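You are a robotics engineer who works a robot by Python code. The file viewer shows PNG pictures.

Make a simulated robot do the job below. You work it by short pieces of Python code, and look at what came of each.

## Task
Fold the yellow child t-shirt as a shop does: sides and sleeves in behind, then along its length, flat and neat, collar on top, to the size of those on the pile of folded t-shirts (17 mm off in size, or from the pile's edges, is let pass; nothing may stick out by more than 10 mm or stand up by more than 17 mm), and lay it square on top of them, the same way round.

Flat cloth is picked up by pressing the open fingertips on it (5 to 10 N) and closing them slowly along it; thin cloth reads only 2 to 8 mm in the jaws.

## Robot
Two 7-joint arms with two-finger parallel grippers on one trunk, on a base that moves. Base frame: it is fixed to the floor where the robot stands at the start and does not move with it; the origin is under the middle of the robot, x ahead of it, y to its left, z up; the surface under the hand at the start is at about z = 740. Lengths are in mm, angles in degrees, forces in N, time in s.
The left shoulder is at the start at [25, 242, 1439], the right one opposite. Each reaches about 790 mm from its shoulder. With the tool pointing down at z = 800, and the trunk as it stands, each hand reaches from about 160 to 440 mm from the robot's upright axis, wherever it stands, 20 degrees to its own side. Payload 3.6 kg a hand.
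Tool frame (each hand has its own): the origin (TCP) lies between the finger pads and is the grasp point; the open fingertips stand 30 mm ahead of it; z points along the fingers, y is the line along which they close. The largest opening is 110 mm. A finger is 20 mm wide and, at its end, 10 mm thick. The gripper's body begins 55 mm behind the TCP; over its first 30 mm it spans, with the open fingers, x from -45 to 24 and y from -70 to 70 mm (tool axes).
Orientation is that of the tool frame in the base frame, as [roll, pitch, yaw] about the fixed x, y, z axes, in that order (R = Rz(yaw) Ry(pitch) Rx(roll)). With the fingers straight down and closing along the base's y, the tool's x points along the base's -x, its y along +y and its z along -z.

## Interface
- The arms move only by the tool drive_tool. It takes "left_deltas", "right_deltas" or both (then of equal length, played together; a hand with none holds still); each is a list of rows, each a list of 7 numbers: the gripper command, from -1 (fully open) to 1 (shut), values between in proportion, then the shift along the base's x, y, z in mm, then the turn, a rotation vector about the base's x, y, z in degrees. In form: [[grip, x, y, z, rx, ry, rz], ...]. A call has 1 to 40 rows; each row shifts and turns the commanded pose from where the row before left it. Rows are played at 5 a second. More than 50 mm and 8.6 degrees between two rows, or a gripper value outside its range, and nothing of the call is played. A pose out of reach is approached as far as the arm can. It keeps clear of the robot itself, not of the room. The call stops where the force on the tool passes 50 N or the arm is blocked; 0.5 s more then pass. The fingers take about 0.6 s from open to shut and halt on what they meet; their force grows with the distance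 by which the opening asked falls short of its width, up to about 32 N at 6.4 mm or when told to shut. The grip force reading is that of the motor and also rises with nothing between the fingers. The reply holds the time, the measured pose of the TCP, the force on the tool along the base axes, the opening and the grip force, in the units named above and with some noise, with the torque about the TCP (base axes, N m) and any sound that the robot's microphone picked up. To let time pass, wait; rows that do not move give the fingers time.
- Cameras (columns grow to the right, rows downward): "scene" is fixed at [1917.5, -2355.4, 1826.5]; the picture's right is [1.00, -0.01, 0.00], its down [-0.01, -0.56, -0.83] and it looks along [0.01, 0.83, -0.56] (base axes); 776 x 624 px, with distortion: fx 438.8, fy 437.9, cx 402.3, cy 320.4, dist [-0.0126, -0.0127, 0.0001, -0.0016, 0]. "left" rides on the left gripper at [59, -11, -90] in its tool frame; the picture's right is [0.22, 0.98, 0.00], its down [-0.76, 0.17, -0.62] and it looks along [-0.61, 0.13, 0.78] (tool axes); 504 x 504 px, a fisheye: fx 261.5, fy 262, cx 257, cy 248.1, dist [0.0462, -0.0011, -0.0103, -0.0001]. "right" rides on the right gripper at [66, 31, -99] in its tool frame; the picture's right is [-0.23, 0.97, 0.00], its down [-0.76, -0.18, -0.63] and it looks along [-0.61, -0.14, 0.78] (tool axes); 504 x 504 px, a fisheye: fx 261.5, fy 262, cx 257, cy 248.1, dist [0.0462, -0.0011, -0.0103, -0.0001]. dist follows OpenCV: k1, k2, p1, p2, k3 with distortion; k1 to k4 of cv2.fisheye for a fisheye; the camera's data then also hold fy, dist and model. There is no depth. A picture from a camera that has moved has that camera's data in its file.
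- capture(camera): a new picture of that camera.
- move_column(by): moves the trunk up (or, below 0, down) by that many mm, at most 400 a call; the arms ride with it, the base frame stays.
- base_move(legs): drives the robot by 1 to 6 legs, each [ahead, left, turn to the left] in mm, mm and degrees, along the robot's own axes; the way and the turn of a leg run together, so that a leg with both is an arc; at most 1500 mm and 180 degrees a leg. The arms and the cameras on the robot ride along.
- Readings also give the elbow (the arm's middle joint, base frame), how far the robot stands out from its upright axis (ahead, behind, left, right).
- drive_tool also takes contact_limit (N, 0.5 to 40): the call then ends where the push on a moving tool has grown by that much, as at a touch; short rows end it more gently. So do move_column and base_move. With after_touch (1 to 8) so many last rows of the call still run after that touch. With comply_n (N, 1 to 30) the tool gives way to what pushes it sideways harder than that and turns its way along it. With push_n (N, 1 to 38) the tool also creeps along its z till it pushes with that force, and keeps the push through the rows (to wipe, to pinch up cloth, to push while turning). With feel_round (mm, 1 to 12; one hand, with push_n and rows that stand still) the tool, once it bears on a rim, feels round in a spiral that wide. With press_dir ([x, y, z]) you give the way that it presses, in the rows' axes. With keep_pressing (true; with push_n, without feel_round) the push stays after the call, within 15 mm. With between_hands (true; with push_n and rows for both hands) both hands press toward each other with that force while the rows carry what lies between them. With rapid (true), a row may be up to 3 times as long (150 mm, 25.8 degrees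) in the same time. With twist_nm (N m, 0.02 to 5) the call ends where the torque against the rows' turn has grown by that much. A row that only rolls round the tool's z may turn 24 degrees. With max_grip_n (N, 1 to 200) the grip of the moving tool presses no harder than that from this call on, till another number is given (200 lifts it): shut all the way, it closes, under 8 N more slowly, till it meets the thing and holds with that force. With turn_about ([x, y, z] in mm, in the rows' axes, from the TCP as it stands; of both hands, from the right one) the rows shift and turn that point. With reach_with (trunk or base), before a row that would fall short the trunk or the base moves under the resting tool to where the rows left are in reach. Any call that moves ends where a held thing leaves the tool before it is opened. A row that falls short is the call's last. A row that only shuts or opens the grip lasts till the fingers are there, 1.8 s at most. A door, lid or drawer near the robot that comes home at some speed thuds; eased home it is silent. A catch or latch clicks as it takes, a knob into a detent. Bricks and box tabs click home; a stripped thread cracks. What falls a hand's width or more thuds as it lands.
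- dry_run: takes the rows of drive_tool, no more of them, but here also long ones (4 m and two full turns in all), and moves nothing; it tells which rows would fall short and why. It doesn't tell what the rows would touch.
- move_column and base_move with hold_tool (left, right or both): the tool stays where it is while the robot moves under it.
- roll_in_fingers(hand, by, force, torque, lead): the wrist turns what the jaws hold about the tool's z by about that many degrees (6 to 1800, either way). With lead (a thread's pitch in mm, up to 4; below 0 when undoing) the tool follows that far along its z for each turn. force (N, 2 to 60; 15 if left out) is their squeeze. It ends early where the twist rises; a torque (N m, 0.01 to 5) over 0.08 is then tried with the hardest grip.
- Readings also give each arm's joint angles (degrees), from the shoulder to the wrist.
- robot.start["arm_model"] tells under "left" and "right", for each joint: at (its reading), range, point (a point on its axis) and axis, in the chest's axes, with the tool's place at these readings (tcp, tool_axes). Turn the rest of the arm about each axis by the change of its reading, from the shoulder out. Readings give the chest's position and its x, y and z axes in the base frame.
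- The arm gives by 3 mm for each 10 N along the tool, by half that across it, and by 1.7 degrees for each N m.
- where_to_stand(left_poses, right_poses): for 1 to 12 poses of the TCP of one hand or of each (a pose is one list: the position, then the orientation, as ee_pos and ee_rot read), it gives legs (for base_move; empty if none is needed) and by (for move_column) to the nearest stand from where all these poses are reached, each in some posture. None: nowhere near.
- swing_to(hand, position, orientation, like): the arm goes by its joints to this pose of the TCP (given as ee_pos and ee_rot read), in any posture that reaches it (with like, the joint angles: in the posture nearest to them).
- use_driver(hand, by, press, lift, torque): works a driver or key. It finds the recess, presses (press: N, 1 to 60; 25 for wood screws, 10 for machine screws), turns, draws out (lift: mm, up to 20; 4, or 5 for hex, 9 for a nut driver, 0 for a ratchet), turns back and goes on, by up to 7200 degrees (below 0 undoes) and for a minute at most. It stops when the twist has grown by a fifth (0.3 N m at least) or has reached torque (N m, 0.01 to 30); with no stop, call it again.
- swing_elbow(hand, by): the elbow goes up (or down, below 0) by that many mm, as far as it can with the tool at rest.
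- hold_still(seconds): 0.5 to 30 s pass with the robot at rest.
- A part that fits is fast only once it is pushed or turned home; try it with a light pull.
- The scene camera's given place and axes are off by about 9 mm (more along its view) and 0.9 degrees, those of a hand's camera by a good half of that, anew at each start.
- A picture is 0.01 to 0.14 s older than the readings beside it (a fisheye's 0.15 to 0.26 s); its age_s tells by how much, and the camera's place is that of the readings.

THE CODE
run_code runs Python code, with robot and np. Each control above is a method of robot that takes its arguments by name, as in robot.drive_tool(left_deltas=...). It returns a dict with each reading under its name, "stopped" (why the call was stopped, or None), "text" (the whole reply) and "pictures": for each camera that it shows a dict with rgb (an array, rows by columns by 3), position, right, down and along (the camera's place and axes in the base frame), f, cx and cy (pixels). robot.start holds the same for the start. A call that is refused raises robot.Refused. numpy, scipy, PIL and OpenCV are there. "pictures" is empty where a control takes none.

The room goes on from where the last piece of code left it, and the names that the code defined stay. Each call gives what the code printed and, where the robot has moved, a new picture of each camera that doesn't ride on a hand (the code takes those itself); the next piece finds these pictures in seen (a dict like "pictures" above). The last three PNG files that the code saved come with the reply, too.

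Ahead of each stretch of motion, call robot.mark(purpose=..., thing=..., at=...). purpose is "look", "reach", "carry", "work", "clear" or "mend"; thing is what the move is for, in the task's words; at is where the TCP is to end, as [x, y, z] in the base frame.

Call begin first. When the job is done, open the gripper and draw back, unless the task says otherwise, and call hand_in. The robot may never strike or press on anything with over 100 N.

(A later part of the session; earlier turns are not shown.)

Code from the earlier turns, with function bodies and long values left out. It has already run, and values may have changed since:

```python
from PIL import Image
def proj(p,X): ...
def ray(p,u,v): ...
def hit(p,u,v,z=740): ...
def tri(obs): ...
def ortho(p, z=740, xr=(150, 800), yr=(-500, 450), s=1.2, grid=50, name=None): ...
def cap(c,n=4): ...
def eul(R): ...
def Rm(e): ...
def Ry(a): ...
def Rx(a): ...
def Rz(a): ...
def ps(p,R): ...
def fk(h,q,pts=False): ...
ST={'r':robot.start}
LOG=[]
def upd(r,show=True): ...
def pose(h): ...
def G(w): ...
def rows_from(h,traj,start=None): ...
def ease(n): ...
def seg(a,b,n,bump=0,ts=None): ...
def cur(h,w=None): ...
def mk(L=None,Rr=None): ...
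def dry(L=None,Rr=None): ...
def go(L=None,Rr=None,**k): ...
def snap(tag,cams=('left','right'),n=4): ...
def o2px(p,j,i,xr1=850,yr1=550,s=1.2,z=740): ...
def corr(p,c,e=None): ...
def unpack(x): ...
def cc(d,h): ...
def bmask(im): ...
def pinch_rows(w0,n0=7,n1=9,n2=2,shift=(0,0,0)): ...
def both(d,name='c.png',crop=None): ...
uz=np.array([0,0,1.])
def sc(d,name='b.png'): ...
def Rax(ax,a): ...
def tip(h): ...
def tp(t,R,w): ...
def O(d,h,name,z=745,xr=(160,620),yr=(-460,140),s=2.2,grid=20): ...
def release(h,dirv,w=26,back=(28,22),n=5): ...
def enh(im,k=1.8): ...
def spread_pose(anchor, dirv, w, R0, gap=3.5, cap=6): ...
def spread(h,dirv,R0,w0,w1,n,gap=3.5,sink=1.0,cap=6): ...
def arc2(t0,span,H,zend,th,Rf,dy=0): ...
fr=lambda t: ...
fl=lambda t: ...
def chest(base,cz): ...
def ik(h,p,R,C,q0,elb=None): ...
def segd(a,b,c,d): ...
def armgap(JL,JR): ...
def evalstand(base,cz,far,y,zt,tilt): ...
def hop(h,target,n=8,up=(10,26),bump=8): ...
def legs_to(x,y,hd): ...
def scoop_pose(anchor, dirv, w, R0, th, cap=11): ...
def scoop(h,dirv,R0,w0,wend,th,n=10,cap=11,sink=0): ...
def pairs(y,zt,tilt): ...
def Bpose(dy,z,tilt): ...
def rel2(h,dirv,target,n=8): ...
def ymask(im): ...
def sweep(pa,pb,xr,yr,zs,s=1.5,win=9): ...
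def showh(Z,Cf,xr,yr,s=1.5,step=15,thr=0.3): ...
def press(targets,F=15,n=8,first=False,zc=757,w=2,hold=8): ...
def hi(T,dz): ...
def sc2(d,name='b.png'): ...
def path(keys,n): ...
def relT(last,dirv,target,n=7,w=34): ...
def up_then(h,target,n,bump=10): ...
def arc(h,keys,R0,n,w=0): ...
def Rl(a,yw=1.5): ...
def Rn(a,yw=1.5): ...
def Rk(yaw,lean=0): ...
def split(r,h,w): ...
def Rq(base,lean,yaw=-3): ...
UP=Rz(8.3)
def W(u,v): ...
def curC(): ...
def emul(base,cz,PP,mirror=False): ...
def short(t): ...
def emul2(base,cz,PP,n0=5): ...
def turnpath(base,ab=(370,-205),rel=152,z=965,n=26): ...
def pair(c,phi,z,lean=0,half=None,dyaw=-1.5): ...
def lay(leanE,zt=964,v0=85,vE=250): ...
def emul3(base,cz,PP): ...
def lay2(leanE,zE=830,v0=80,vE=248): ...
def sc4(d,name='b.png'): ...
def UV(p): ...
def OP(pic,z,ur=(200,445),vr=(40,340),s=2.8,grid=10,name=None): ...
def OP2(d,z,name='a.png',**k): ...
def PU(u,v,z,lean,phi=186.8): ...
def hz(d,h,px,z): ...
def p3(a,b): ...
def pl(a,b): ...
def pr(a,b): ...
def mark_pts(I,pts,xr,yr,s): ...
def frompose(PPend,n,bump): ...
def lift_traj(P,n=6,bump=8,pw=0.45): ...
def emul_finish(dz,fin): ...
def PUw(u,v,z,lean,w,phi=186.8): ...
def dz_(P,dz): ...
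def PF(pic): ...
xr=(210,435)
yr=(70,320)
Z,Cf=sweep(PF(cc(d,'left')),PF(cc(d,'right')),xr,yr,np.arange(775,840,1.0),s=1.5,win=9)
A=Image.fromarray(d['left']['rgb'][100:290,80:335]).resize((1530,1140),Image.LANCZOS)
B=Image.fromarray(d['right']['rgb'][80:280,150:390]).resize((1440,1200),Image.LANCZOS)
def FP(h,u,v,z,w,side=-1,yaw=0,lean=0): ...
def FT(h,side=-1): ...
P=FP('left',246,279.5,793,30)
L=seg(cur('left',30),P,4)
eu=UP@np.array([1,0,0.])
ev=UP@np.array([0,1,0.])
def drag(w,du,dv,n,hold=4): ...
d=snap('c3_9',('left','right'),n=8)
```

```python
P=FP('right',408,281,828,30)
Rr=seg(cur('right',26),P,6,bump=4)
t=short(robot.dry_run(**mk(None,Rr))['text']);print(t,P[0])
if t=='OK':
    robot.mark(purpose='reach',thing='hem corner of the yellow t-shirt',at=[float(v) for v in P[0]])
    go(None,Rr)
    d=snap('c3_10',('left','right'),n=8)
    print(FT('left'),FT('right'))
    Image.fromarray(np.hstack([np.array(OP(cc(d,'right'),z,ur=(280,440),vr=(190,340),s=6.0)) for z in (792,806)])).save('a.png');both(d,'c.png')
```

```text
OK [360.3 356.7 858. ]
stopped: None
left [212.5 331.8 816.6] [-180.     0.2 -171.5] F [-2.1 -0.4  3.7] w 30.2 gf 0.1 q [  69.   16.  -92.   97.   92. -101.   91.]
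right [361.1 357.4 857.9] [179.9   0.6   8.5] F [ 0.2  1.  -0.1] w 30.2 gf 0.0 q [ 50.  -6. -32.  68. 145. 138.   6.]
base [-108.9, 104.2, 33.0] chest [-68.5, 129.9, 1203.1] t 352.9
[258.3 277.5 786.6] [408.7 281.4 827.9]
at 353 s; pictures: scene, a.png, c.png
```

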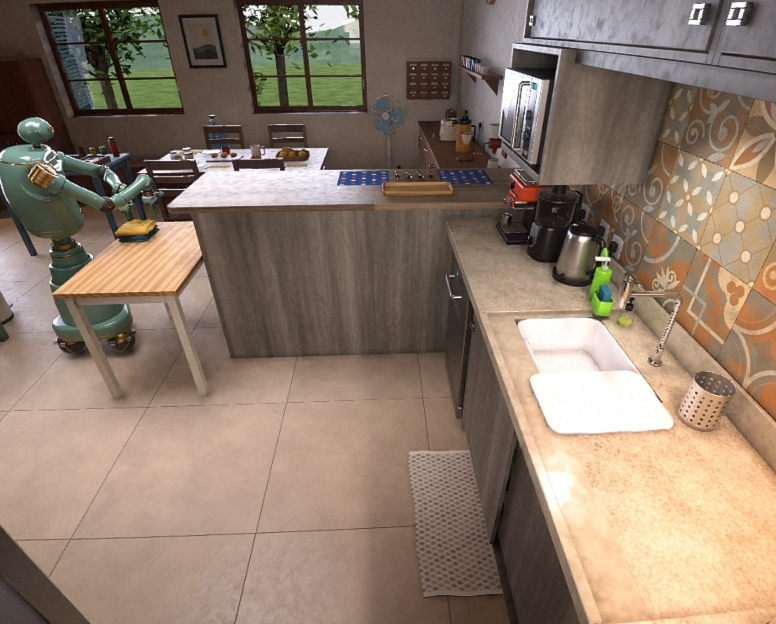

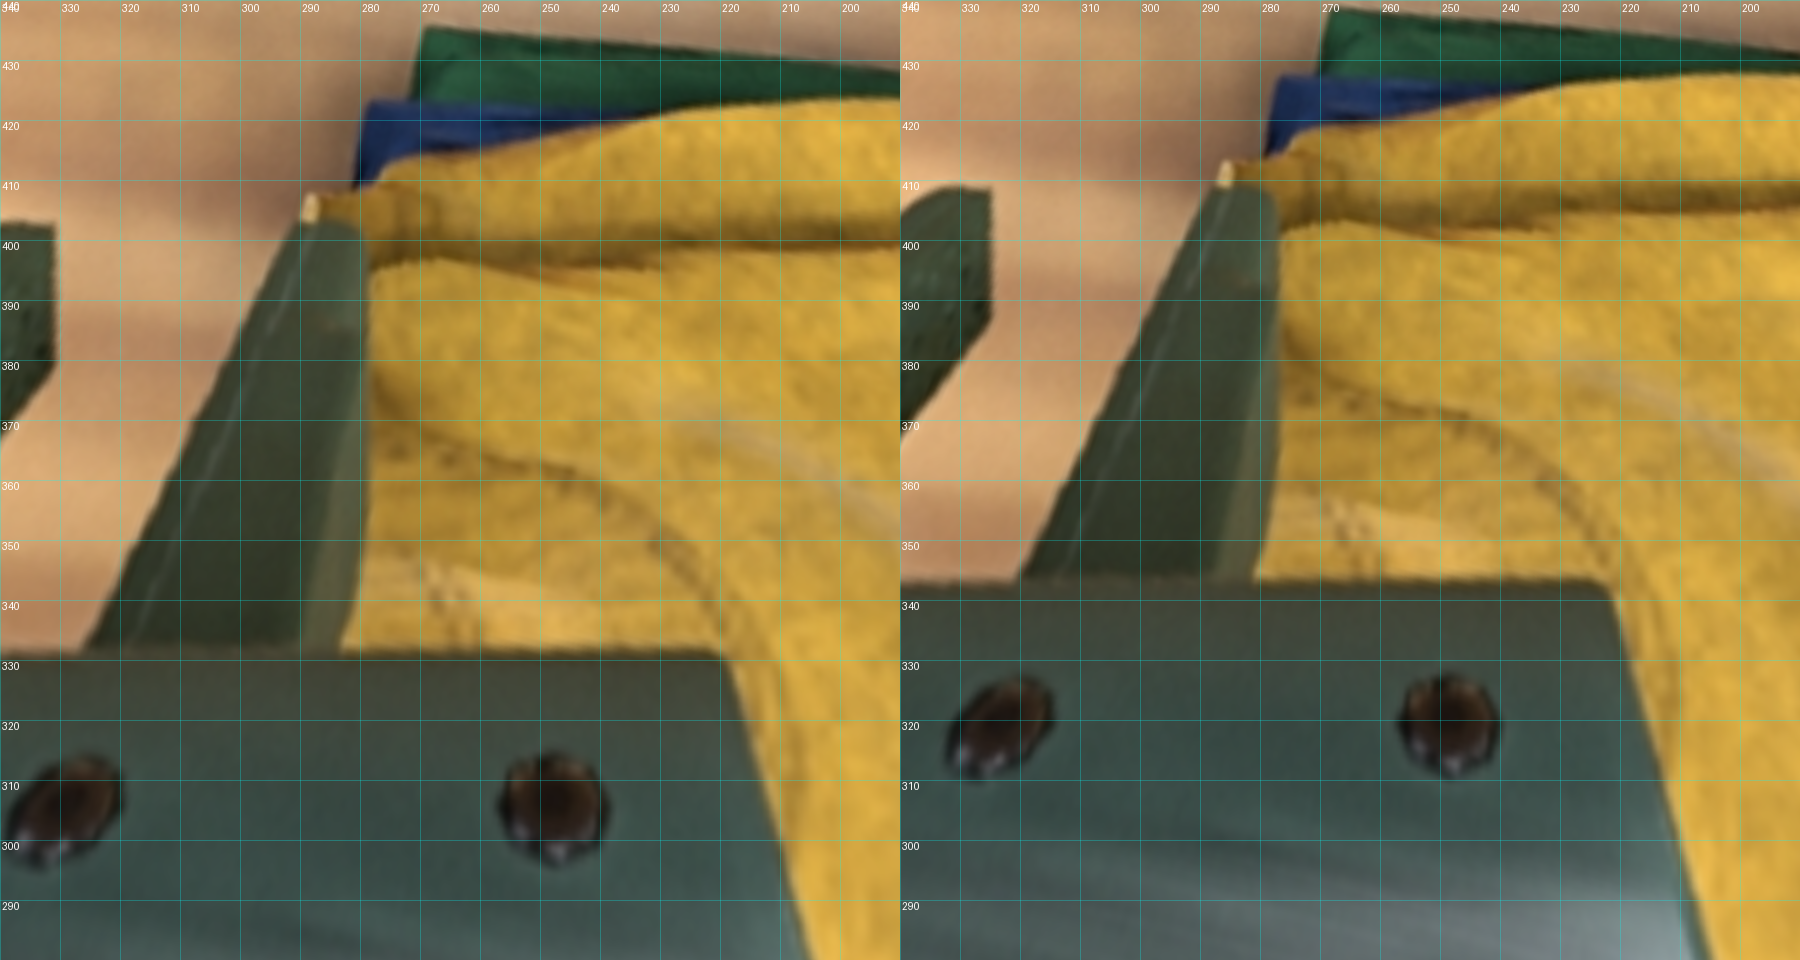

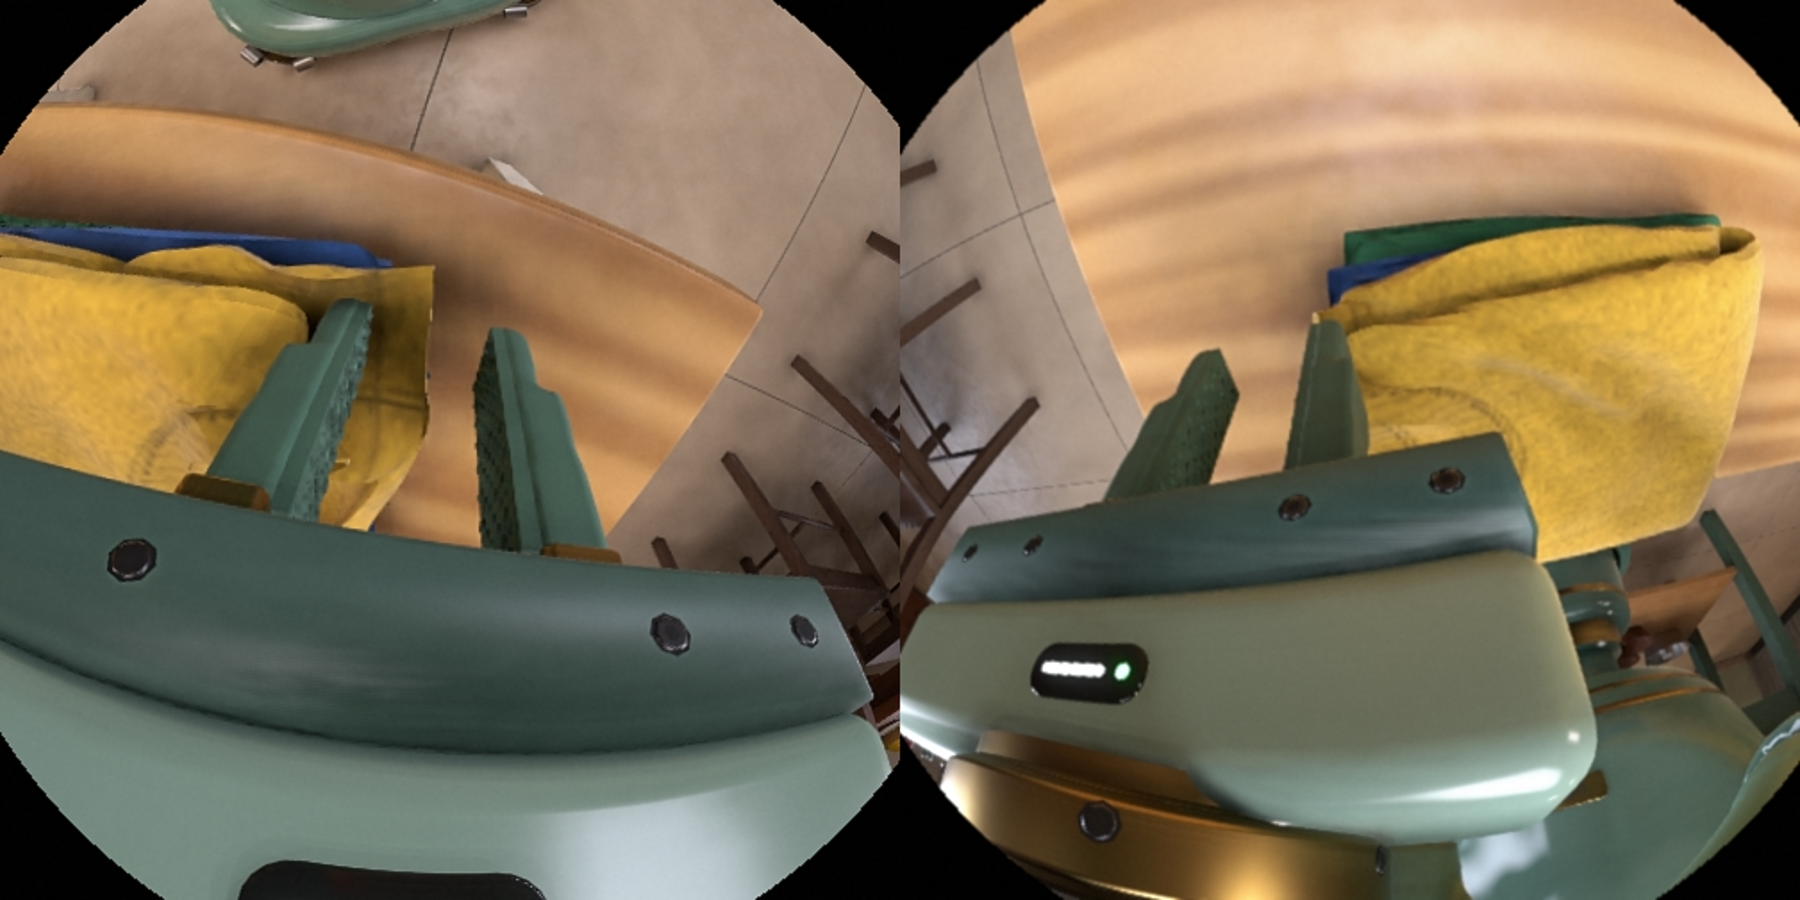

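```python
robot.mark(purpose='work',thing='hem corner of the yellow t-shirt',at=[float(v) for v in FP('left',257,265,787,30)[0]])
upd(robot.drive_tool(left_deltas=drag(30,-1.5,-13,6,hold=0),push_n=3.5))
d=snap('c3_11',('left','right'),n=8)
print(FT('left'))
Image.fromarray(np.hstack([np.array(OP(cc(d,'left'),792,ur=(200,330),vr=(60,320),s=4.0)),np.array(OP(cc(d,'right'),803,ur=(220,440),vr=(60,320),s=4.0))[-520:]])).save('a.png');both(d,'c.png')
```

```text
stopped: None
left [214.3 319.5 816.3] [ 179.9    0.2 -171.4] F [-0.8  1.6  4. ] w 29.7 gf 0.0 q [  69.   14.  -93.   97.   92. -101.   92.]
right [361.3 357.2 858. ] [-180.     0.5    8.5] F [ 0.4  1.  -0.1] w 30.2 gf 0.0 q [ 50.  -6. -32.  69. 145. 138.   6.]
base [-108.9, 104.2, 33.0] chest [-68.3, 130.0, 1203.1] t 354.4
[258.4 265.4 786.3]
at 354 s; pictures: scene, c.png
```

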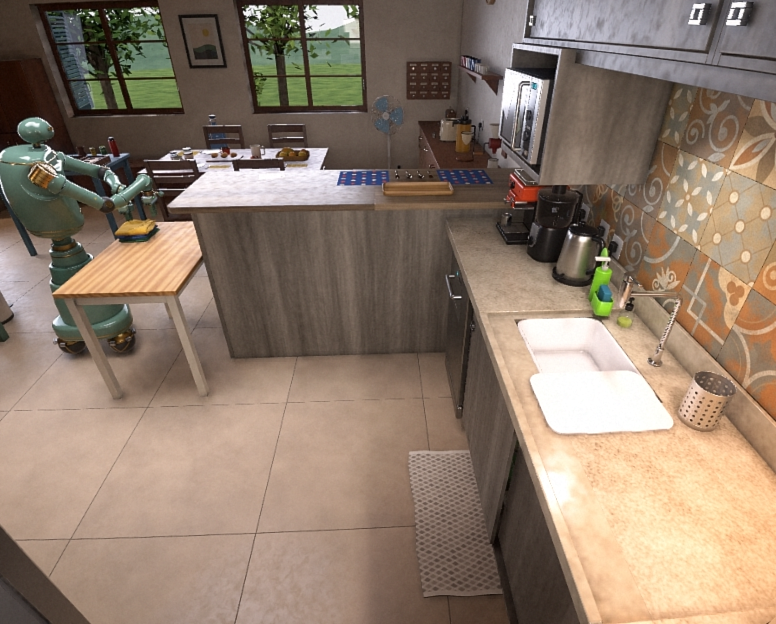

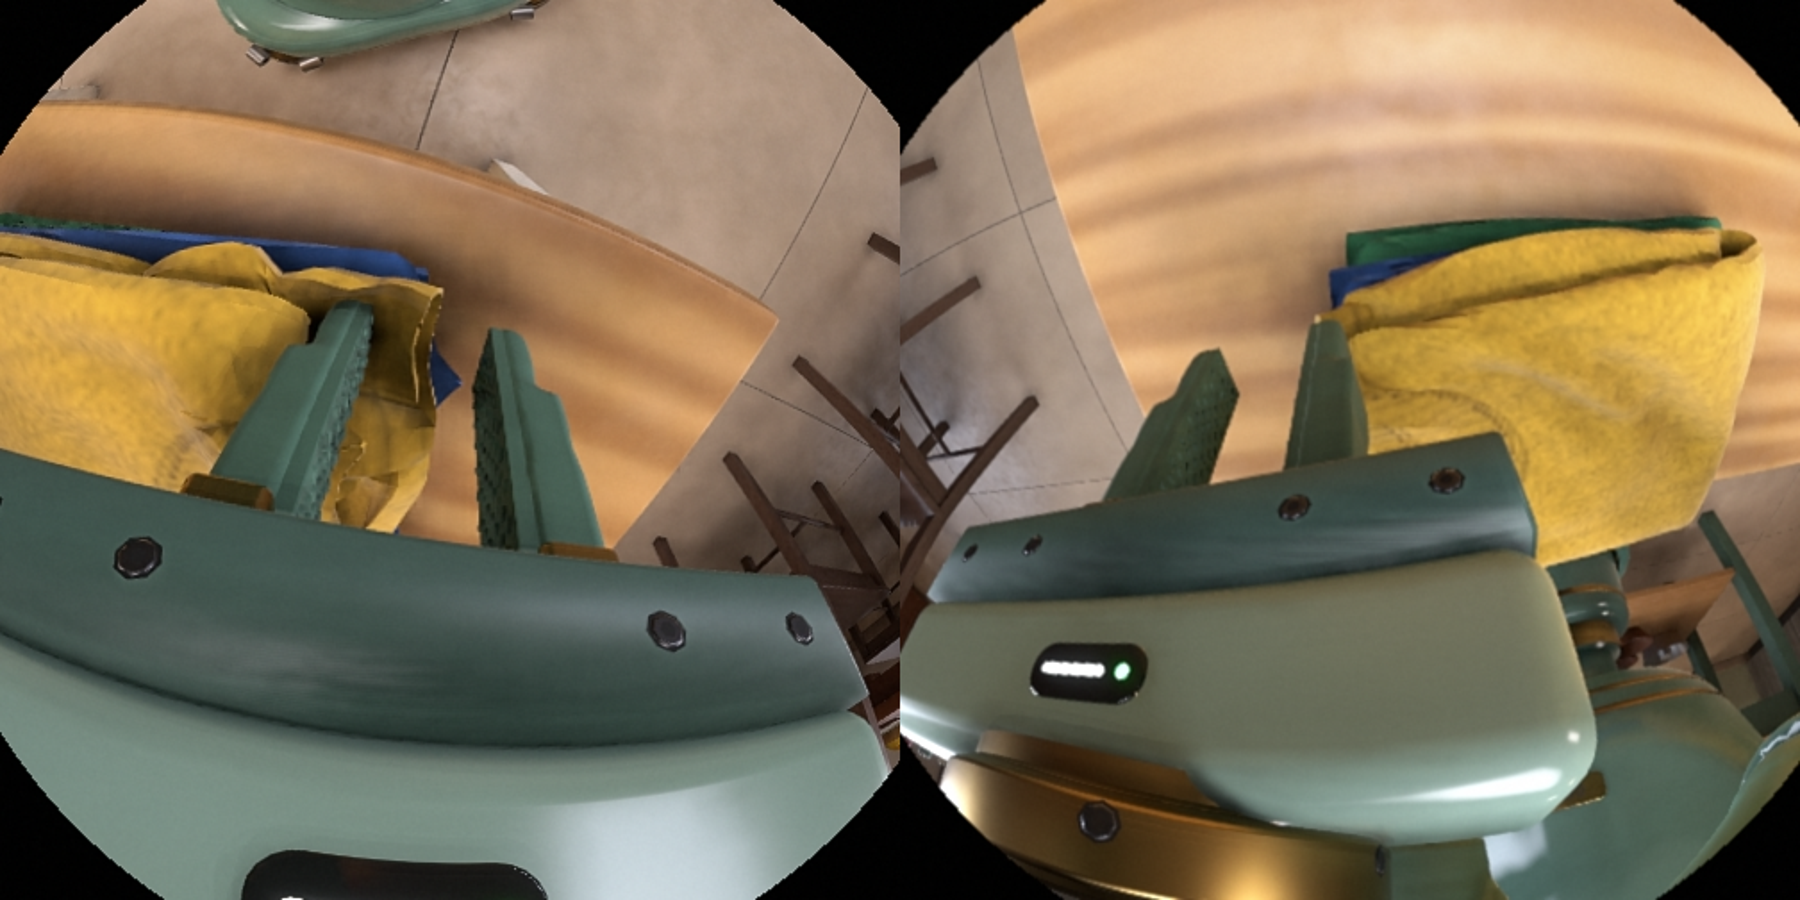

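```python
DD={x['tag']:x for x in LOG}
rows=[np.array(OP(cc(DD[n],'left'),795,ur=(215,320),vr=(60,320),s=6.5)) for n in ('c3_10','c3_11')]
Image.fromarray(np.vstack(rows)).save('a2.png')
rows=[np.array(OP(cc(DD[n],'right'),808,ur=(220,440),vr=(60,320),s=3.4)) for n in ('c3_10','c3_11')]
Image.fromarray(np.hstack(rows)).save('b2.png')
Image.fromarray(d['left']['rgb'][100:310,0:290]).resize((1740,1260),Image.LANCZOS).save('c2.png')
```

```text
at 354 s; pictures: a2.png, b2.png, c2.png
```

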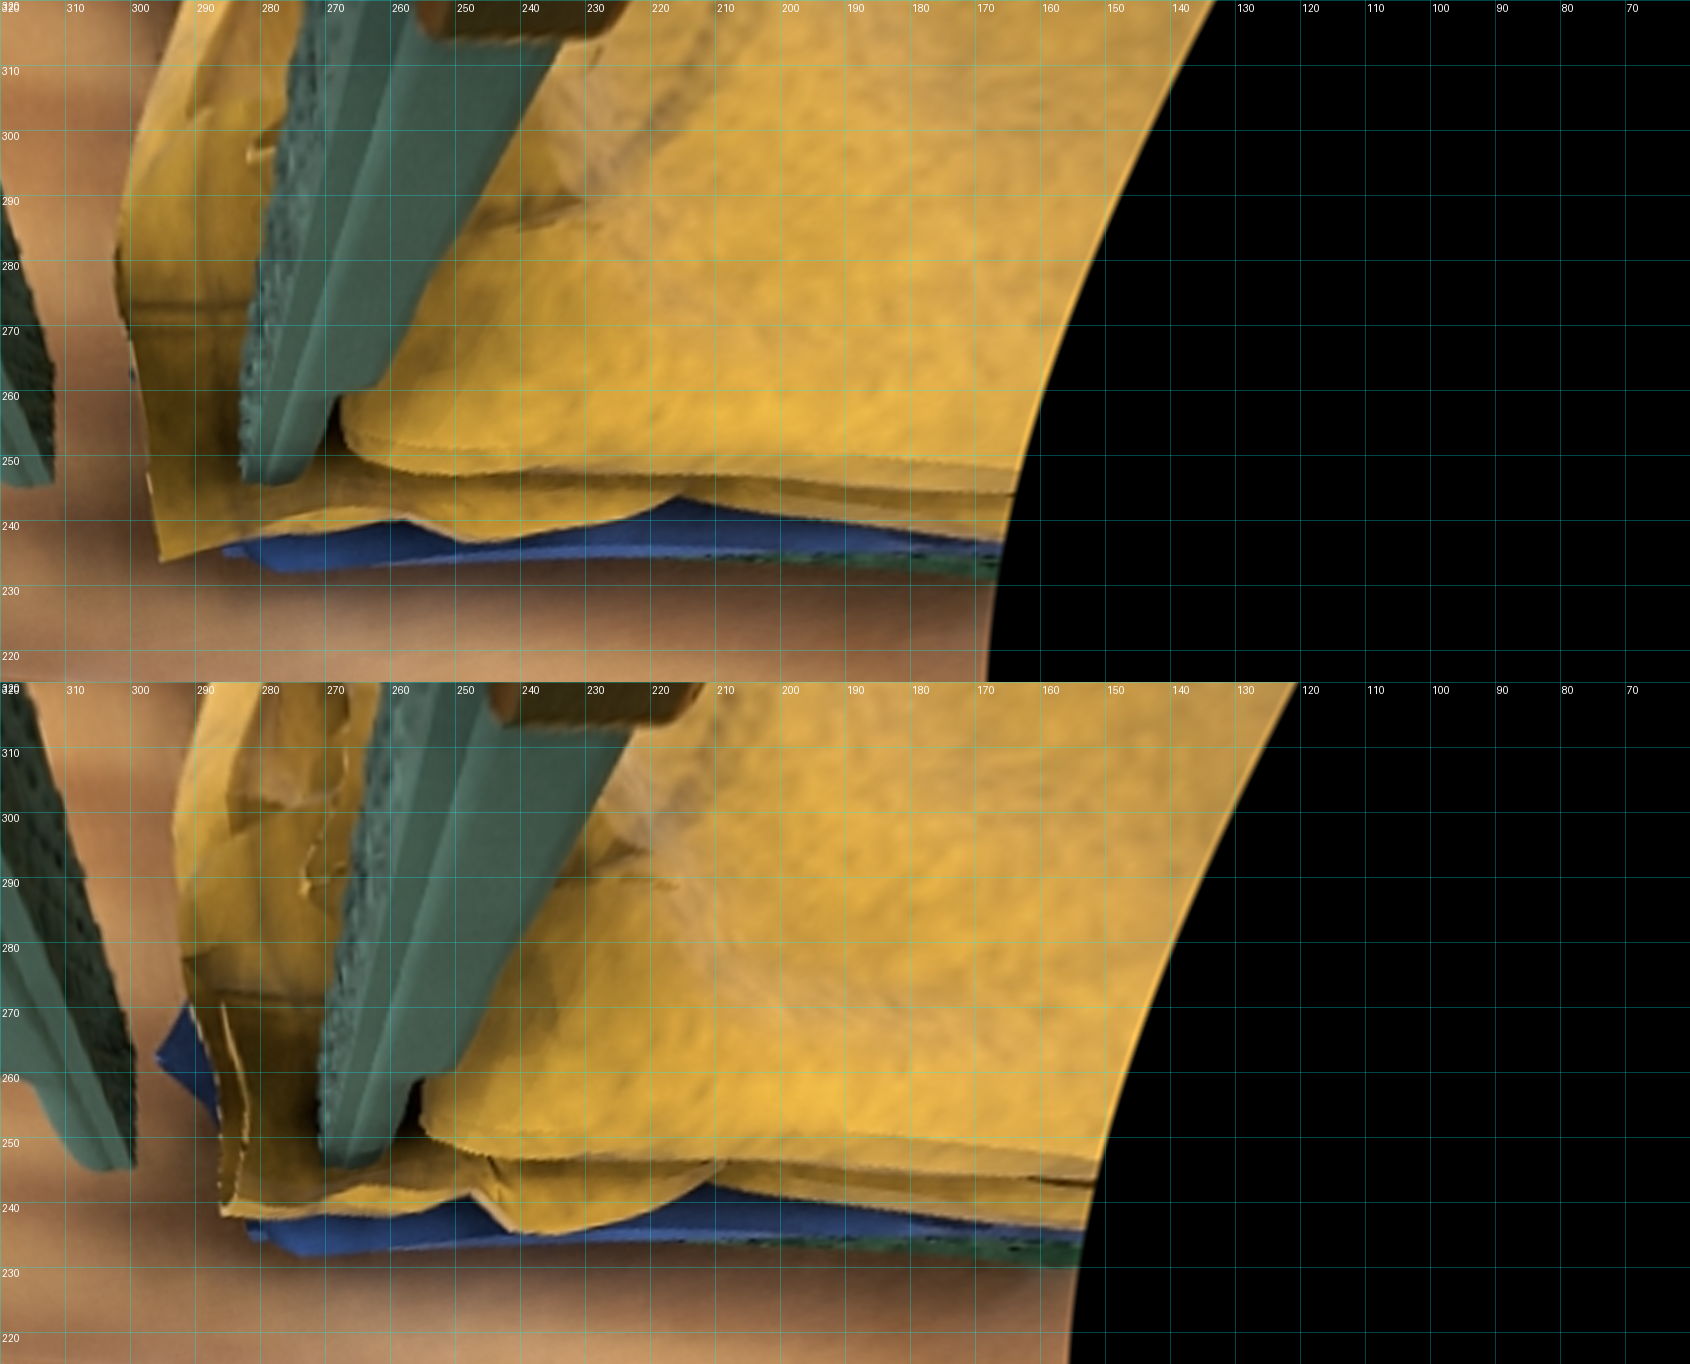

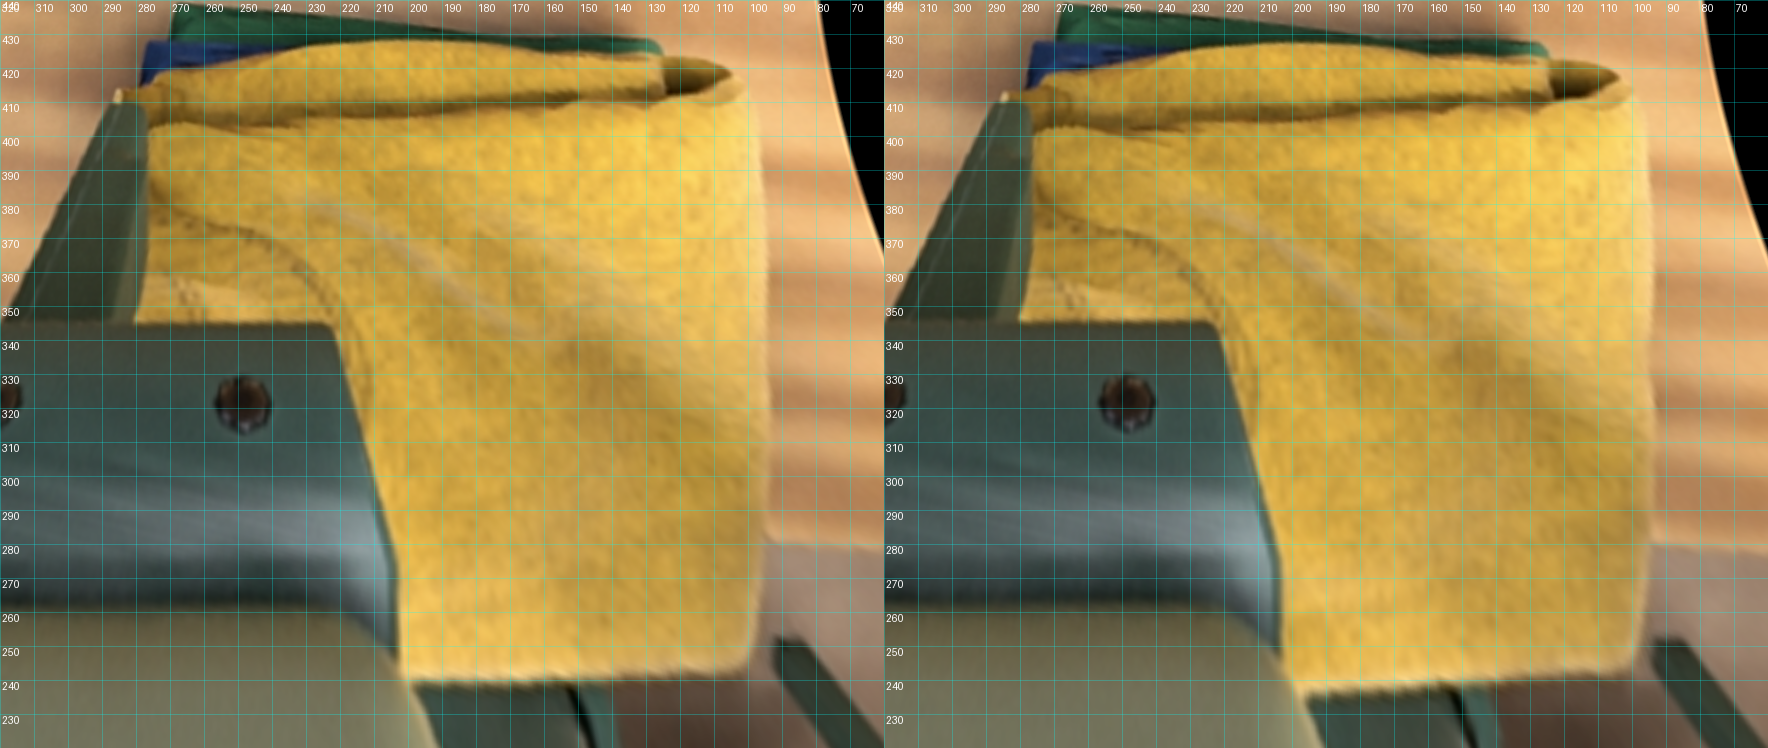

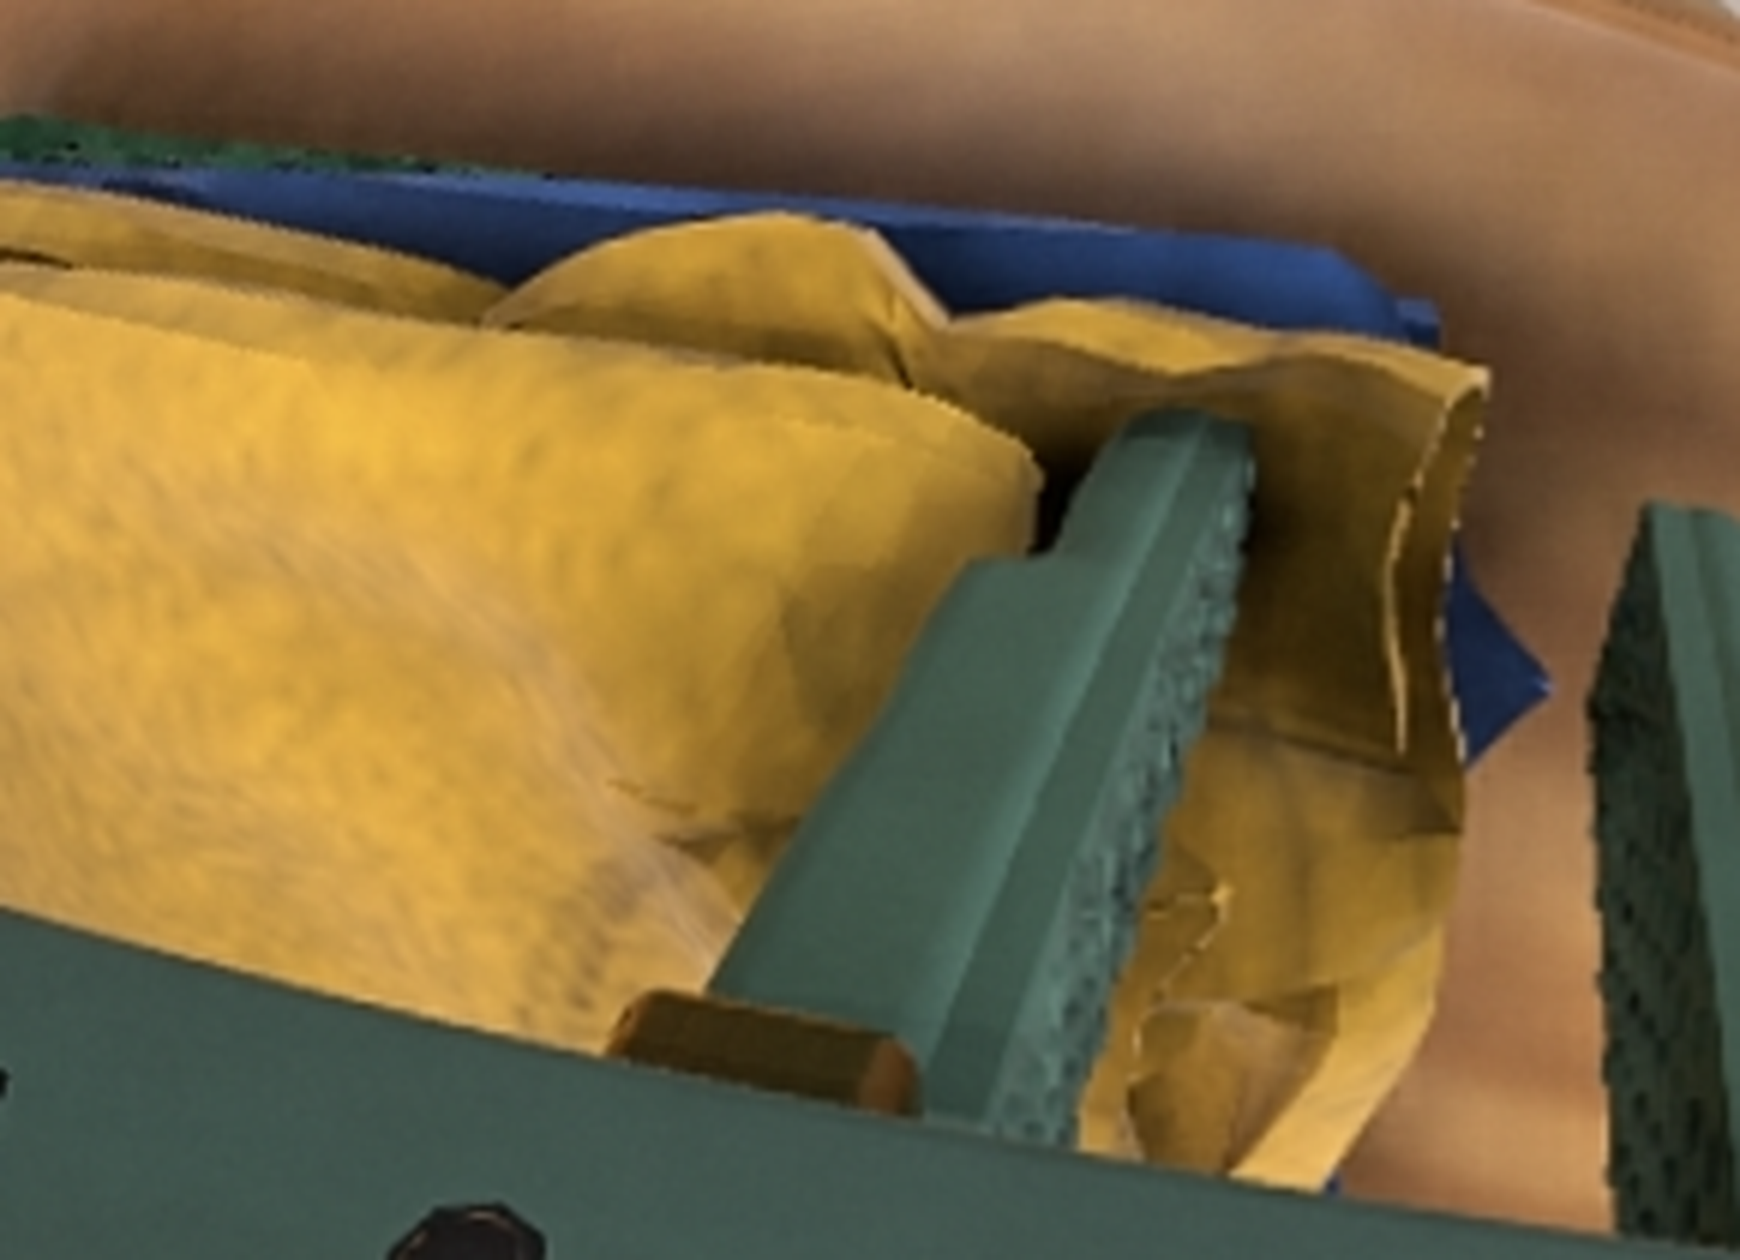

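```python
robot.mark(purpose='mend',thing='hem corner of the yellow t-shirt',at=[float(v) for v in FP('left',257,276,787,30)[0]])
upd(robot.drive_tool(left_deltas=drag(30,-1.5,11,4,hold=0),push_n=3.5))
d1=snap('c3_12',('left',),n=4)
print(FT('left'))
p,R=pose('left')
P=FP('left',253,249,820,30)
L=[(p+uz*10,R,30),(p+uz*26,R,30)]
L+=seg(L[-1],P,4,bump=5)
robot.mark(purpose='reach',thing='shoulder of the yellow t-shirt',at=[float(v) for v in P[0]])
go(L)
d=snap('c3_13',('left','right'),n=8)
rows=[np.array(OP(cc(x,'left'),797,ur=(215,320),vr=(100,320),s=6.5)) for x in (d1,d)]
Image.fromarray(np.vstack(rows)).save('a3.png');both(d,'c.png')
```

```text
stopped: None
left [210.5 328.4 816.3] [-179.8    0.2 -171.5] F [ 0.5 -2.5  3.4] w 30.5 gf 0.8 q [  69.   16.  -93.   98.   92. -101.   91.]
right [361.3 357.  858. ] [-180.     0.5    8.5] F [ 0.5  1.  -0.3] w 30.2 gf 0.0 q [ 50.  -6. -32.  69. 145. 138.   6.]
base [-108.9, 104.2, 33.0] chest [-68.3, 129.6, 1203.1] t 355.7
[255.9 274.2 786.4]
stopped: None
left [211.  304.5 849. ] [ 179.8    0.1 -171.4] F [-0.5 -0.7  0. ] w 30.2 gf 0.1 q [  73.   12.  -93.  101.   97. -105.   98.]
right [361.5 357.2 857.9] [-180.     0.5    8.5] F [ 0.4  0.8 -0.2] w 30.2 gf 0.0 q [ 50.  -6. -32.  69. 145. 138.   6.]
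base [-108.9, 104.2, 33.0] chest [-68.1, 129.9, 1203.1] t 357.2
at 357 s; pictures: scene, a3.png, c.png
```

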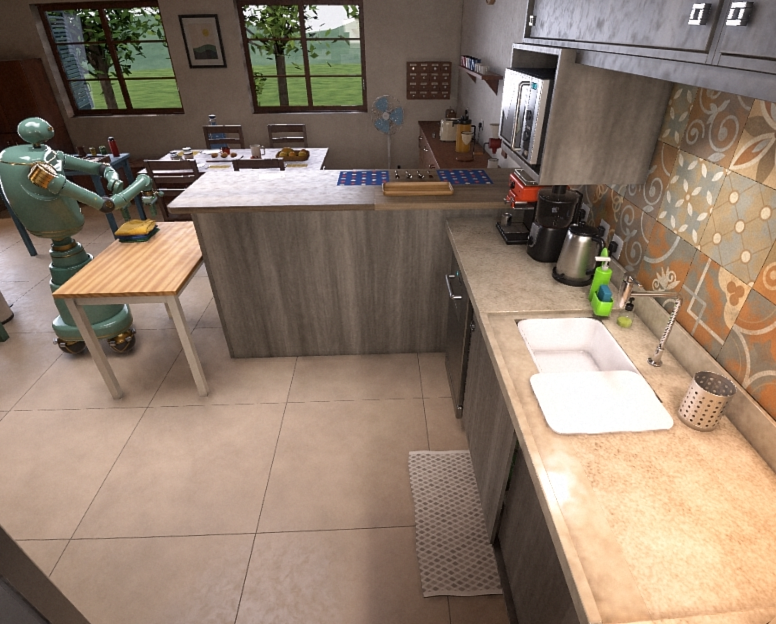

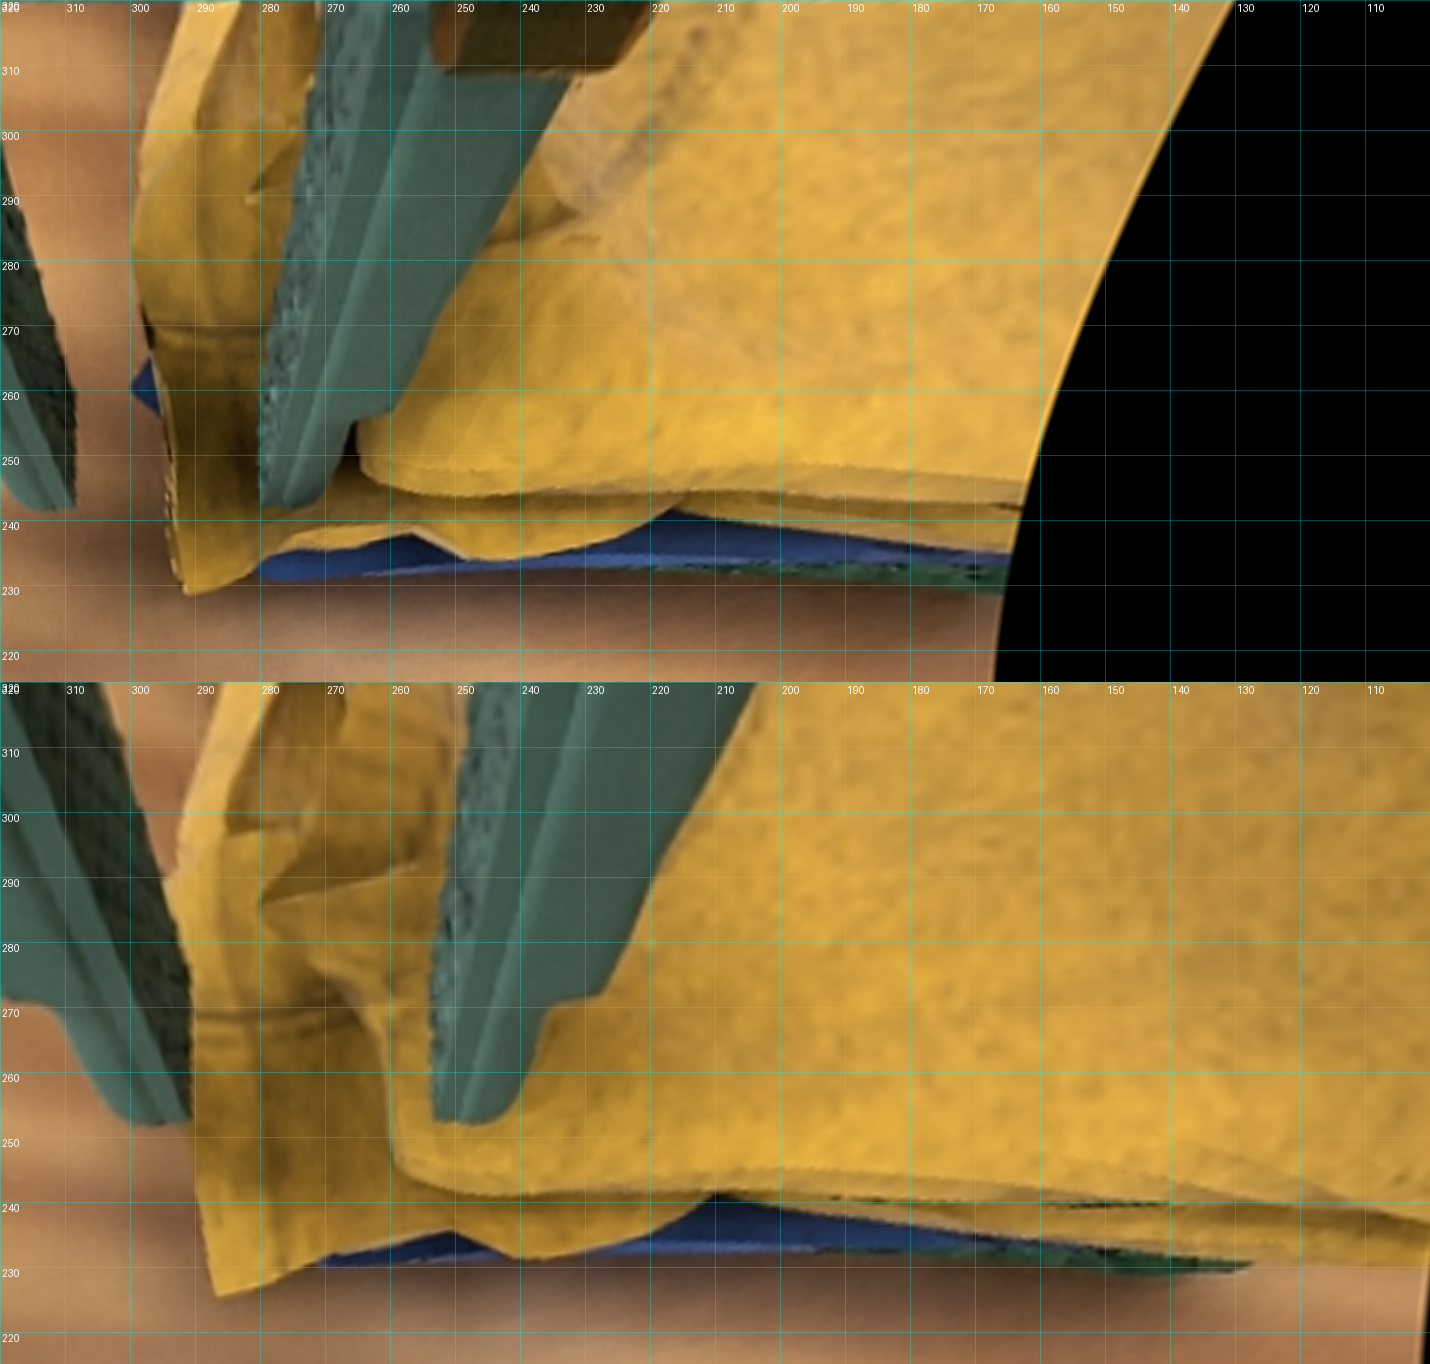

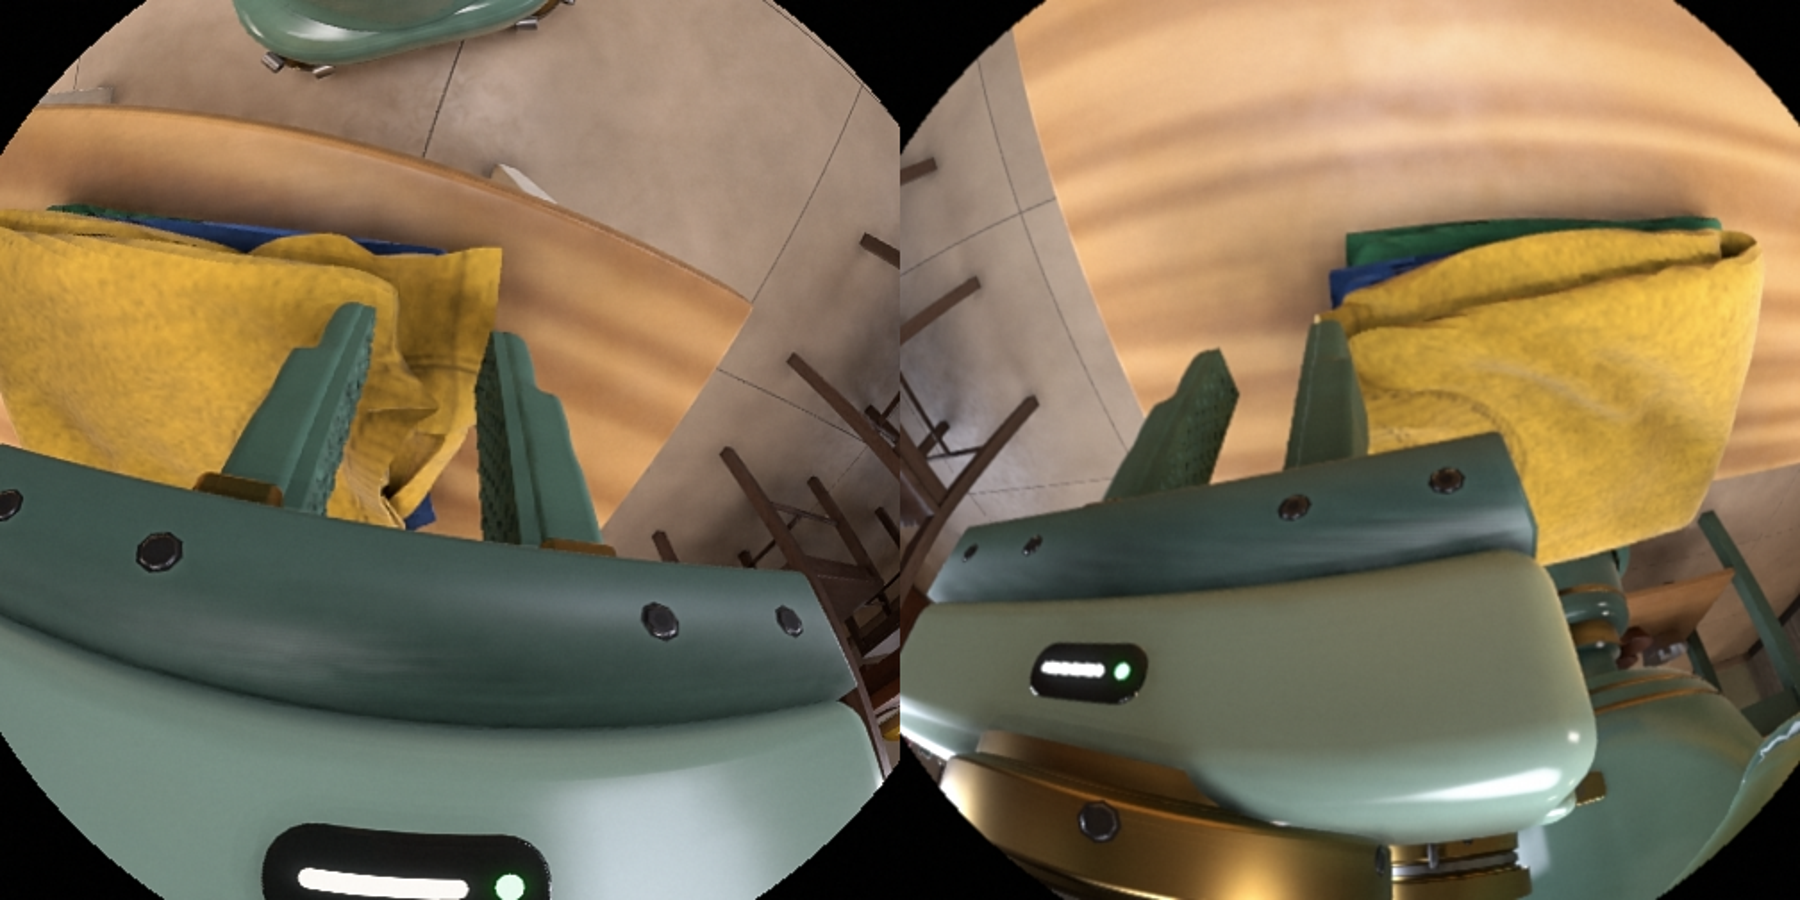

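```python
P=FP('left',253,244,797,48)
L=seg(cur('left',30),P,4)
robot.mark(purpose='work',thing='shoulder of the yellow t-shirt',at=[float(v) for v in FP('left',253,266,792,48)[0]])
go(L);print(FT('left'))
upd(robot.drive_tool(left_deltas=drag(48,0,11,5,hold=3),push_n=2.5))
d=snap('c3_14',('left','right'),n=8)
print(FT('left'))
DD={x['tag']:x for x in LOG}
rows=[np.array(OP(cc(x,'left'),795,ur=(215,320),vr=(100,320),s=6.5)) for x in (DD['c3_13'],d)]
Image.fromarray(np.vstack(rows)).save('a3.png')
rows=[np.array(OP(cc(x,'right'),808,ur=(220,440),vr=(60,320),s=3.4)) for x in (DD['c3_13'],d)]
Image.fromarray(np.hstack(rows)).save('b3.png')
```

```text
stopped: None
left [210.5 306.1 826.8] [ 179.7    0.  -172. ] F [-0.3 -0.9  0.1] w 48.2 gf 0.0 q [  70.   12.  -94.   98.   94. -103.   95.]
right [361.4 357.3 857.9] [-180.     0.5    8.5] F [ 0.3  1.1 -0.4] w 30.2 gf 0.0 q [ 50.  -6. -32.  69. 145. 138.   6.]
base [-108.9, 104.2, 33.0] chest [-68.2, 130.1, 1203.1] t 358.4
[252.3 243.6 796.6]
stopped: None
left [209.4 316.7 821.7] [ 179.8    0.1 -172. ] F [-0.3 -1.7  1.8] w 48.2 gf 0.5 q [  70.   14.  -94.   98.   93. -102.   94.]
right [361.3 357.2 857.9] [-180.     0.5    8.5] F [ 0.3  1.2 -0.4] w 30.2 gf 0.1 q [ 50.  -6. -32.  69. 145. 138.   6.]
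base [-108.9, 104.2, 33.0] chest [-68.3, 130.0, 1203.1] t 360.4
[252.8 254.2 791.6]
at 360 s; pictures: scene, a3.png, b3.png
```

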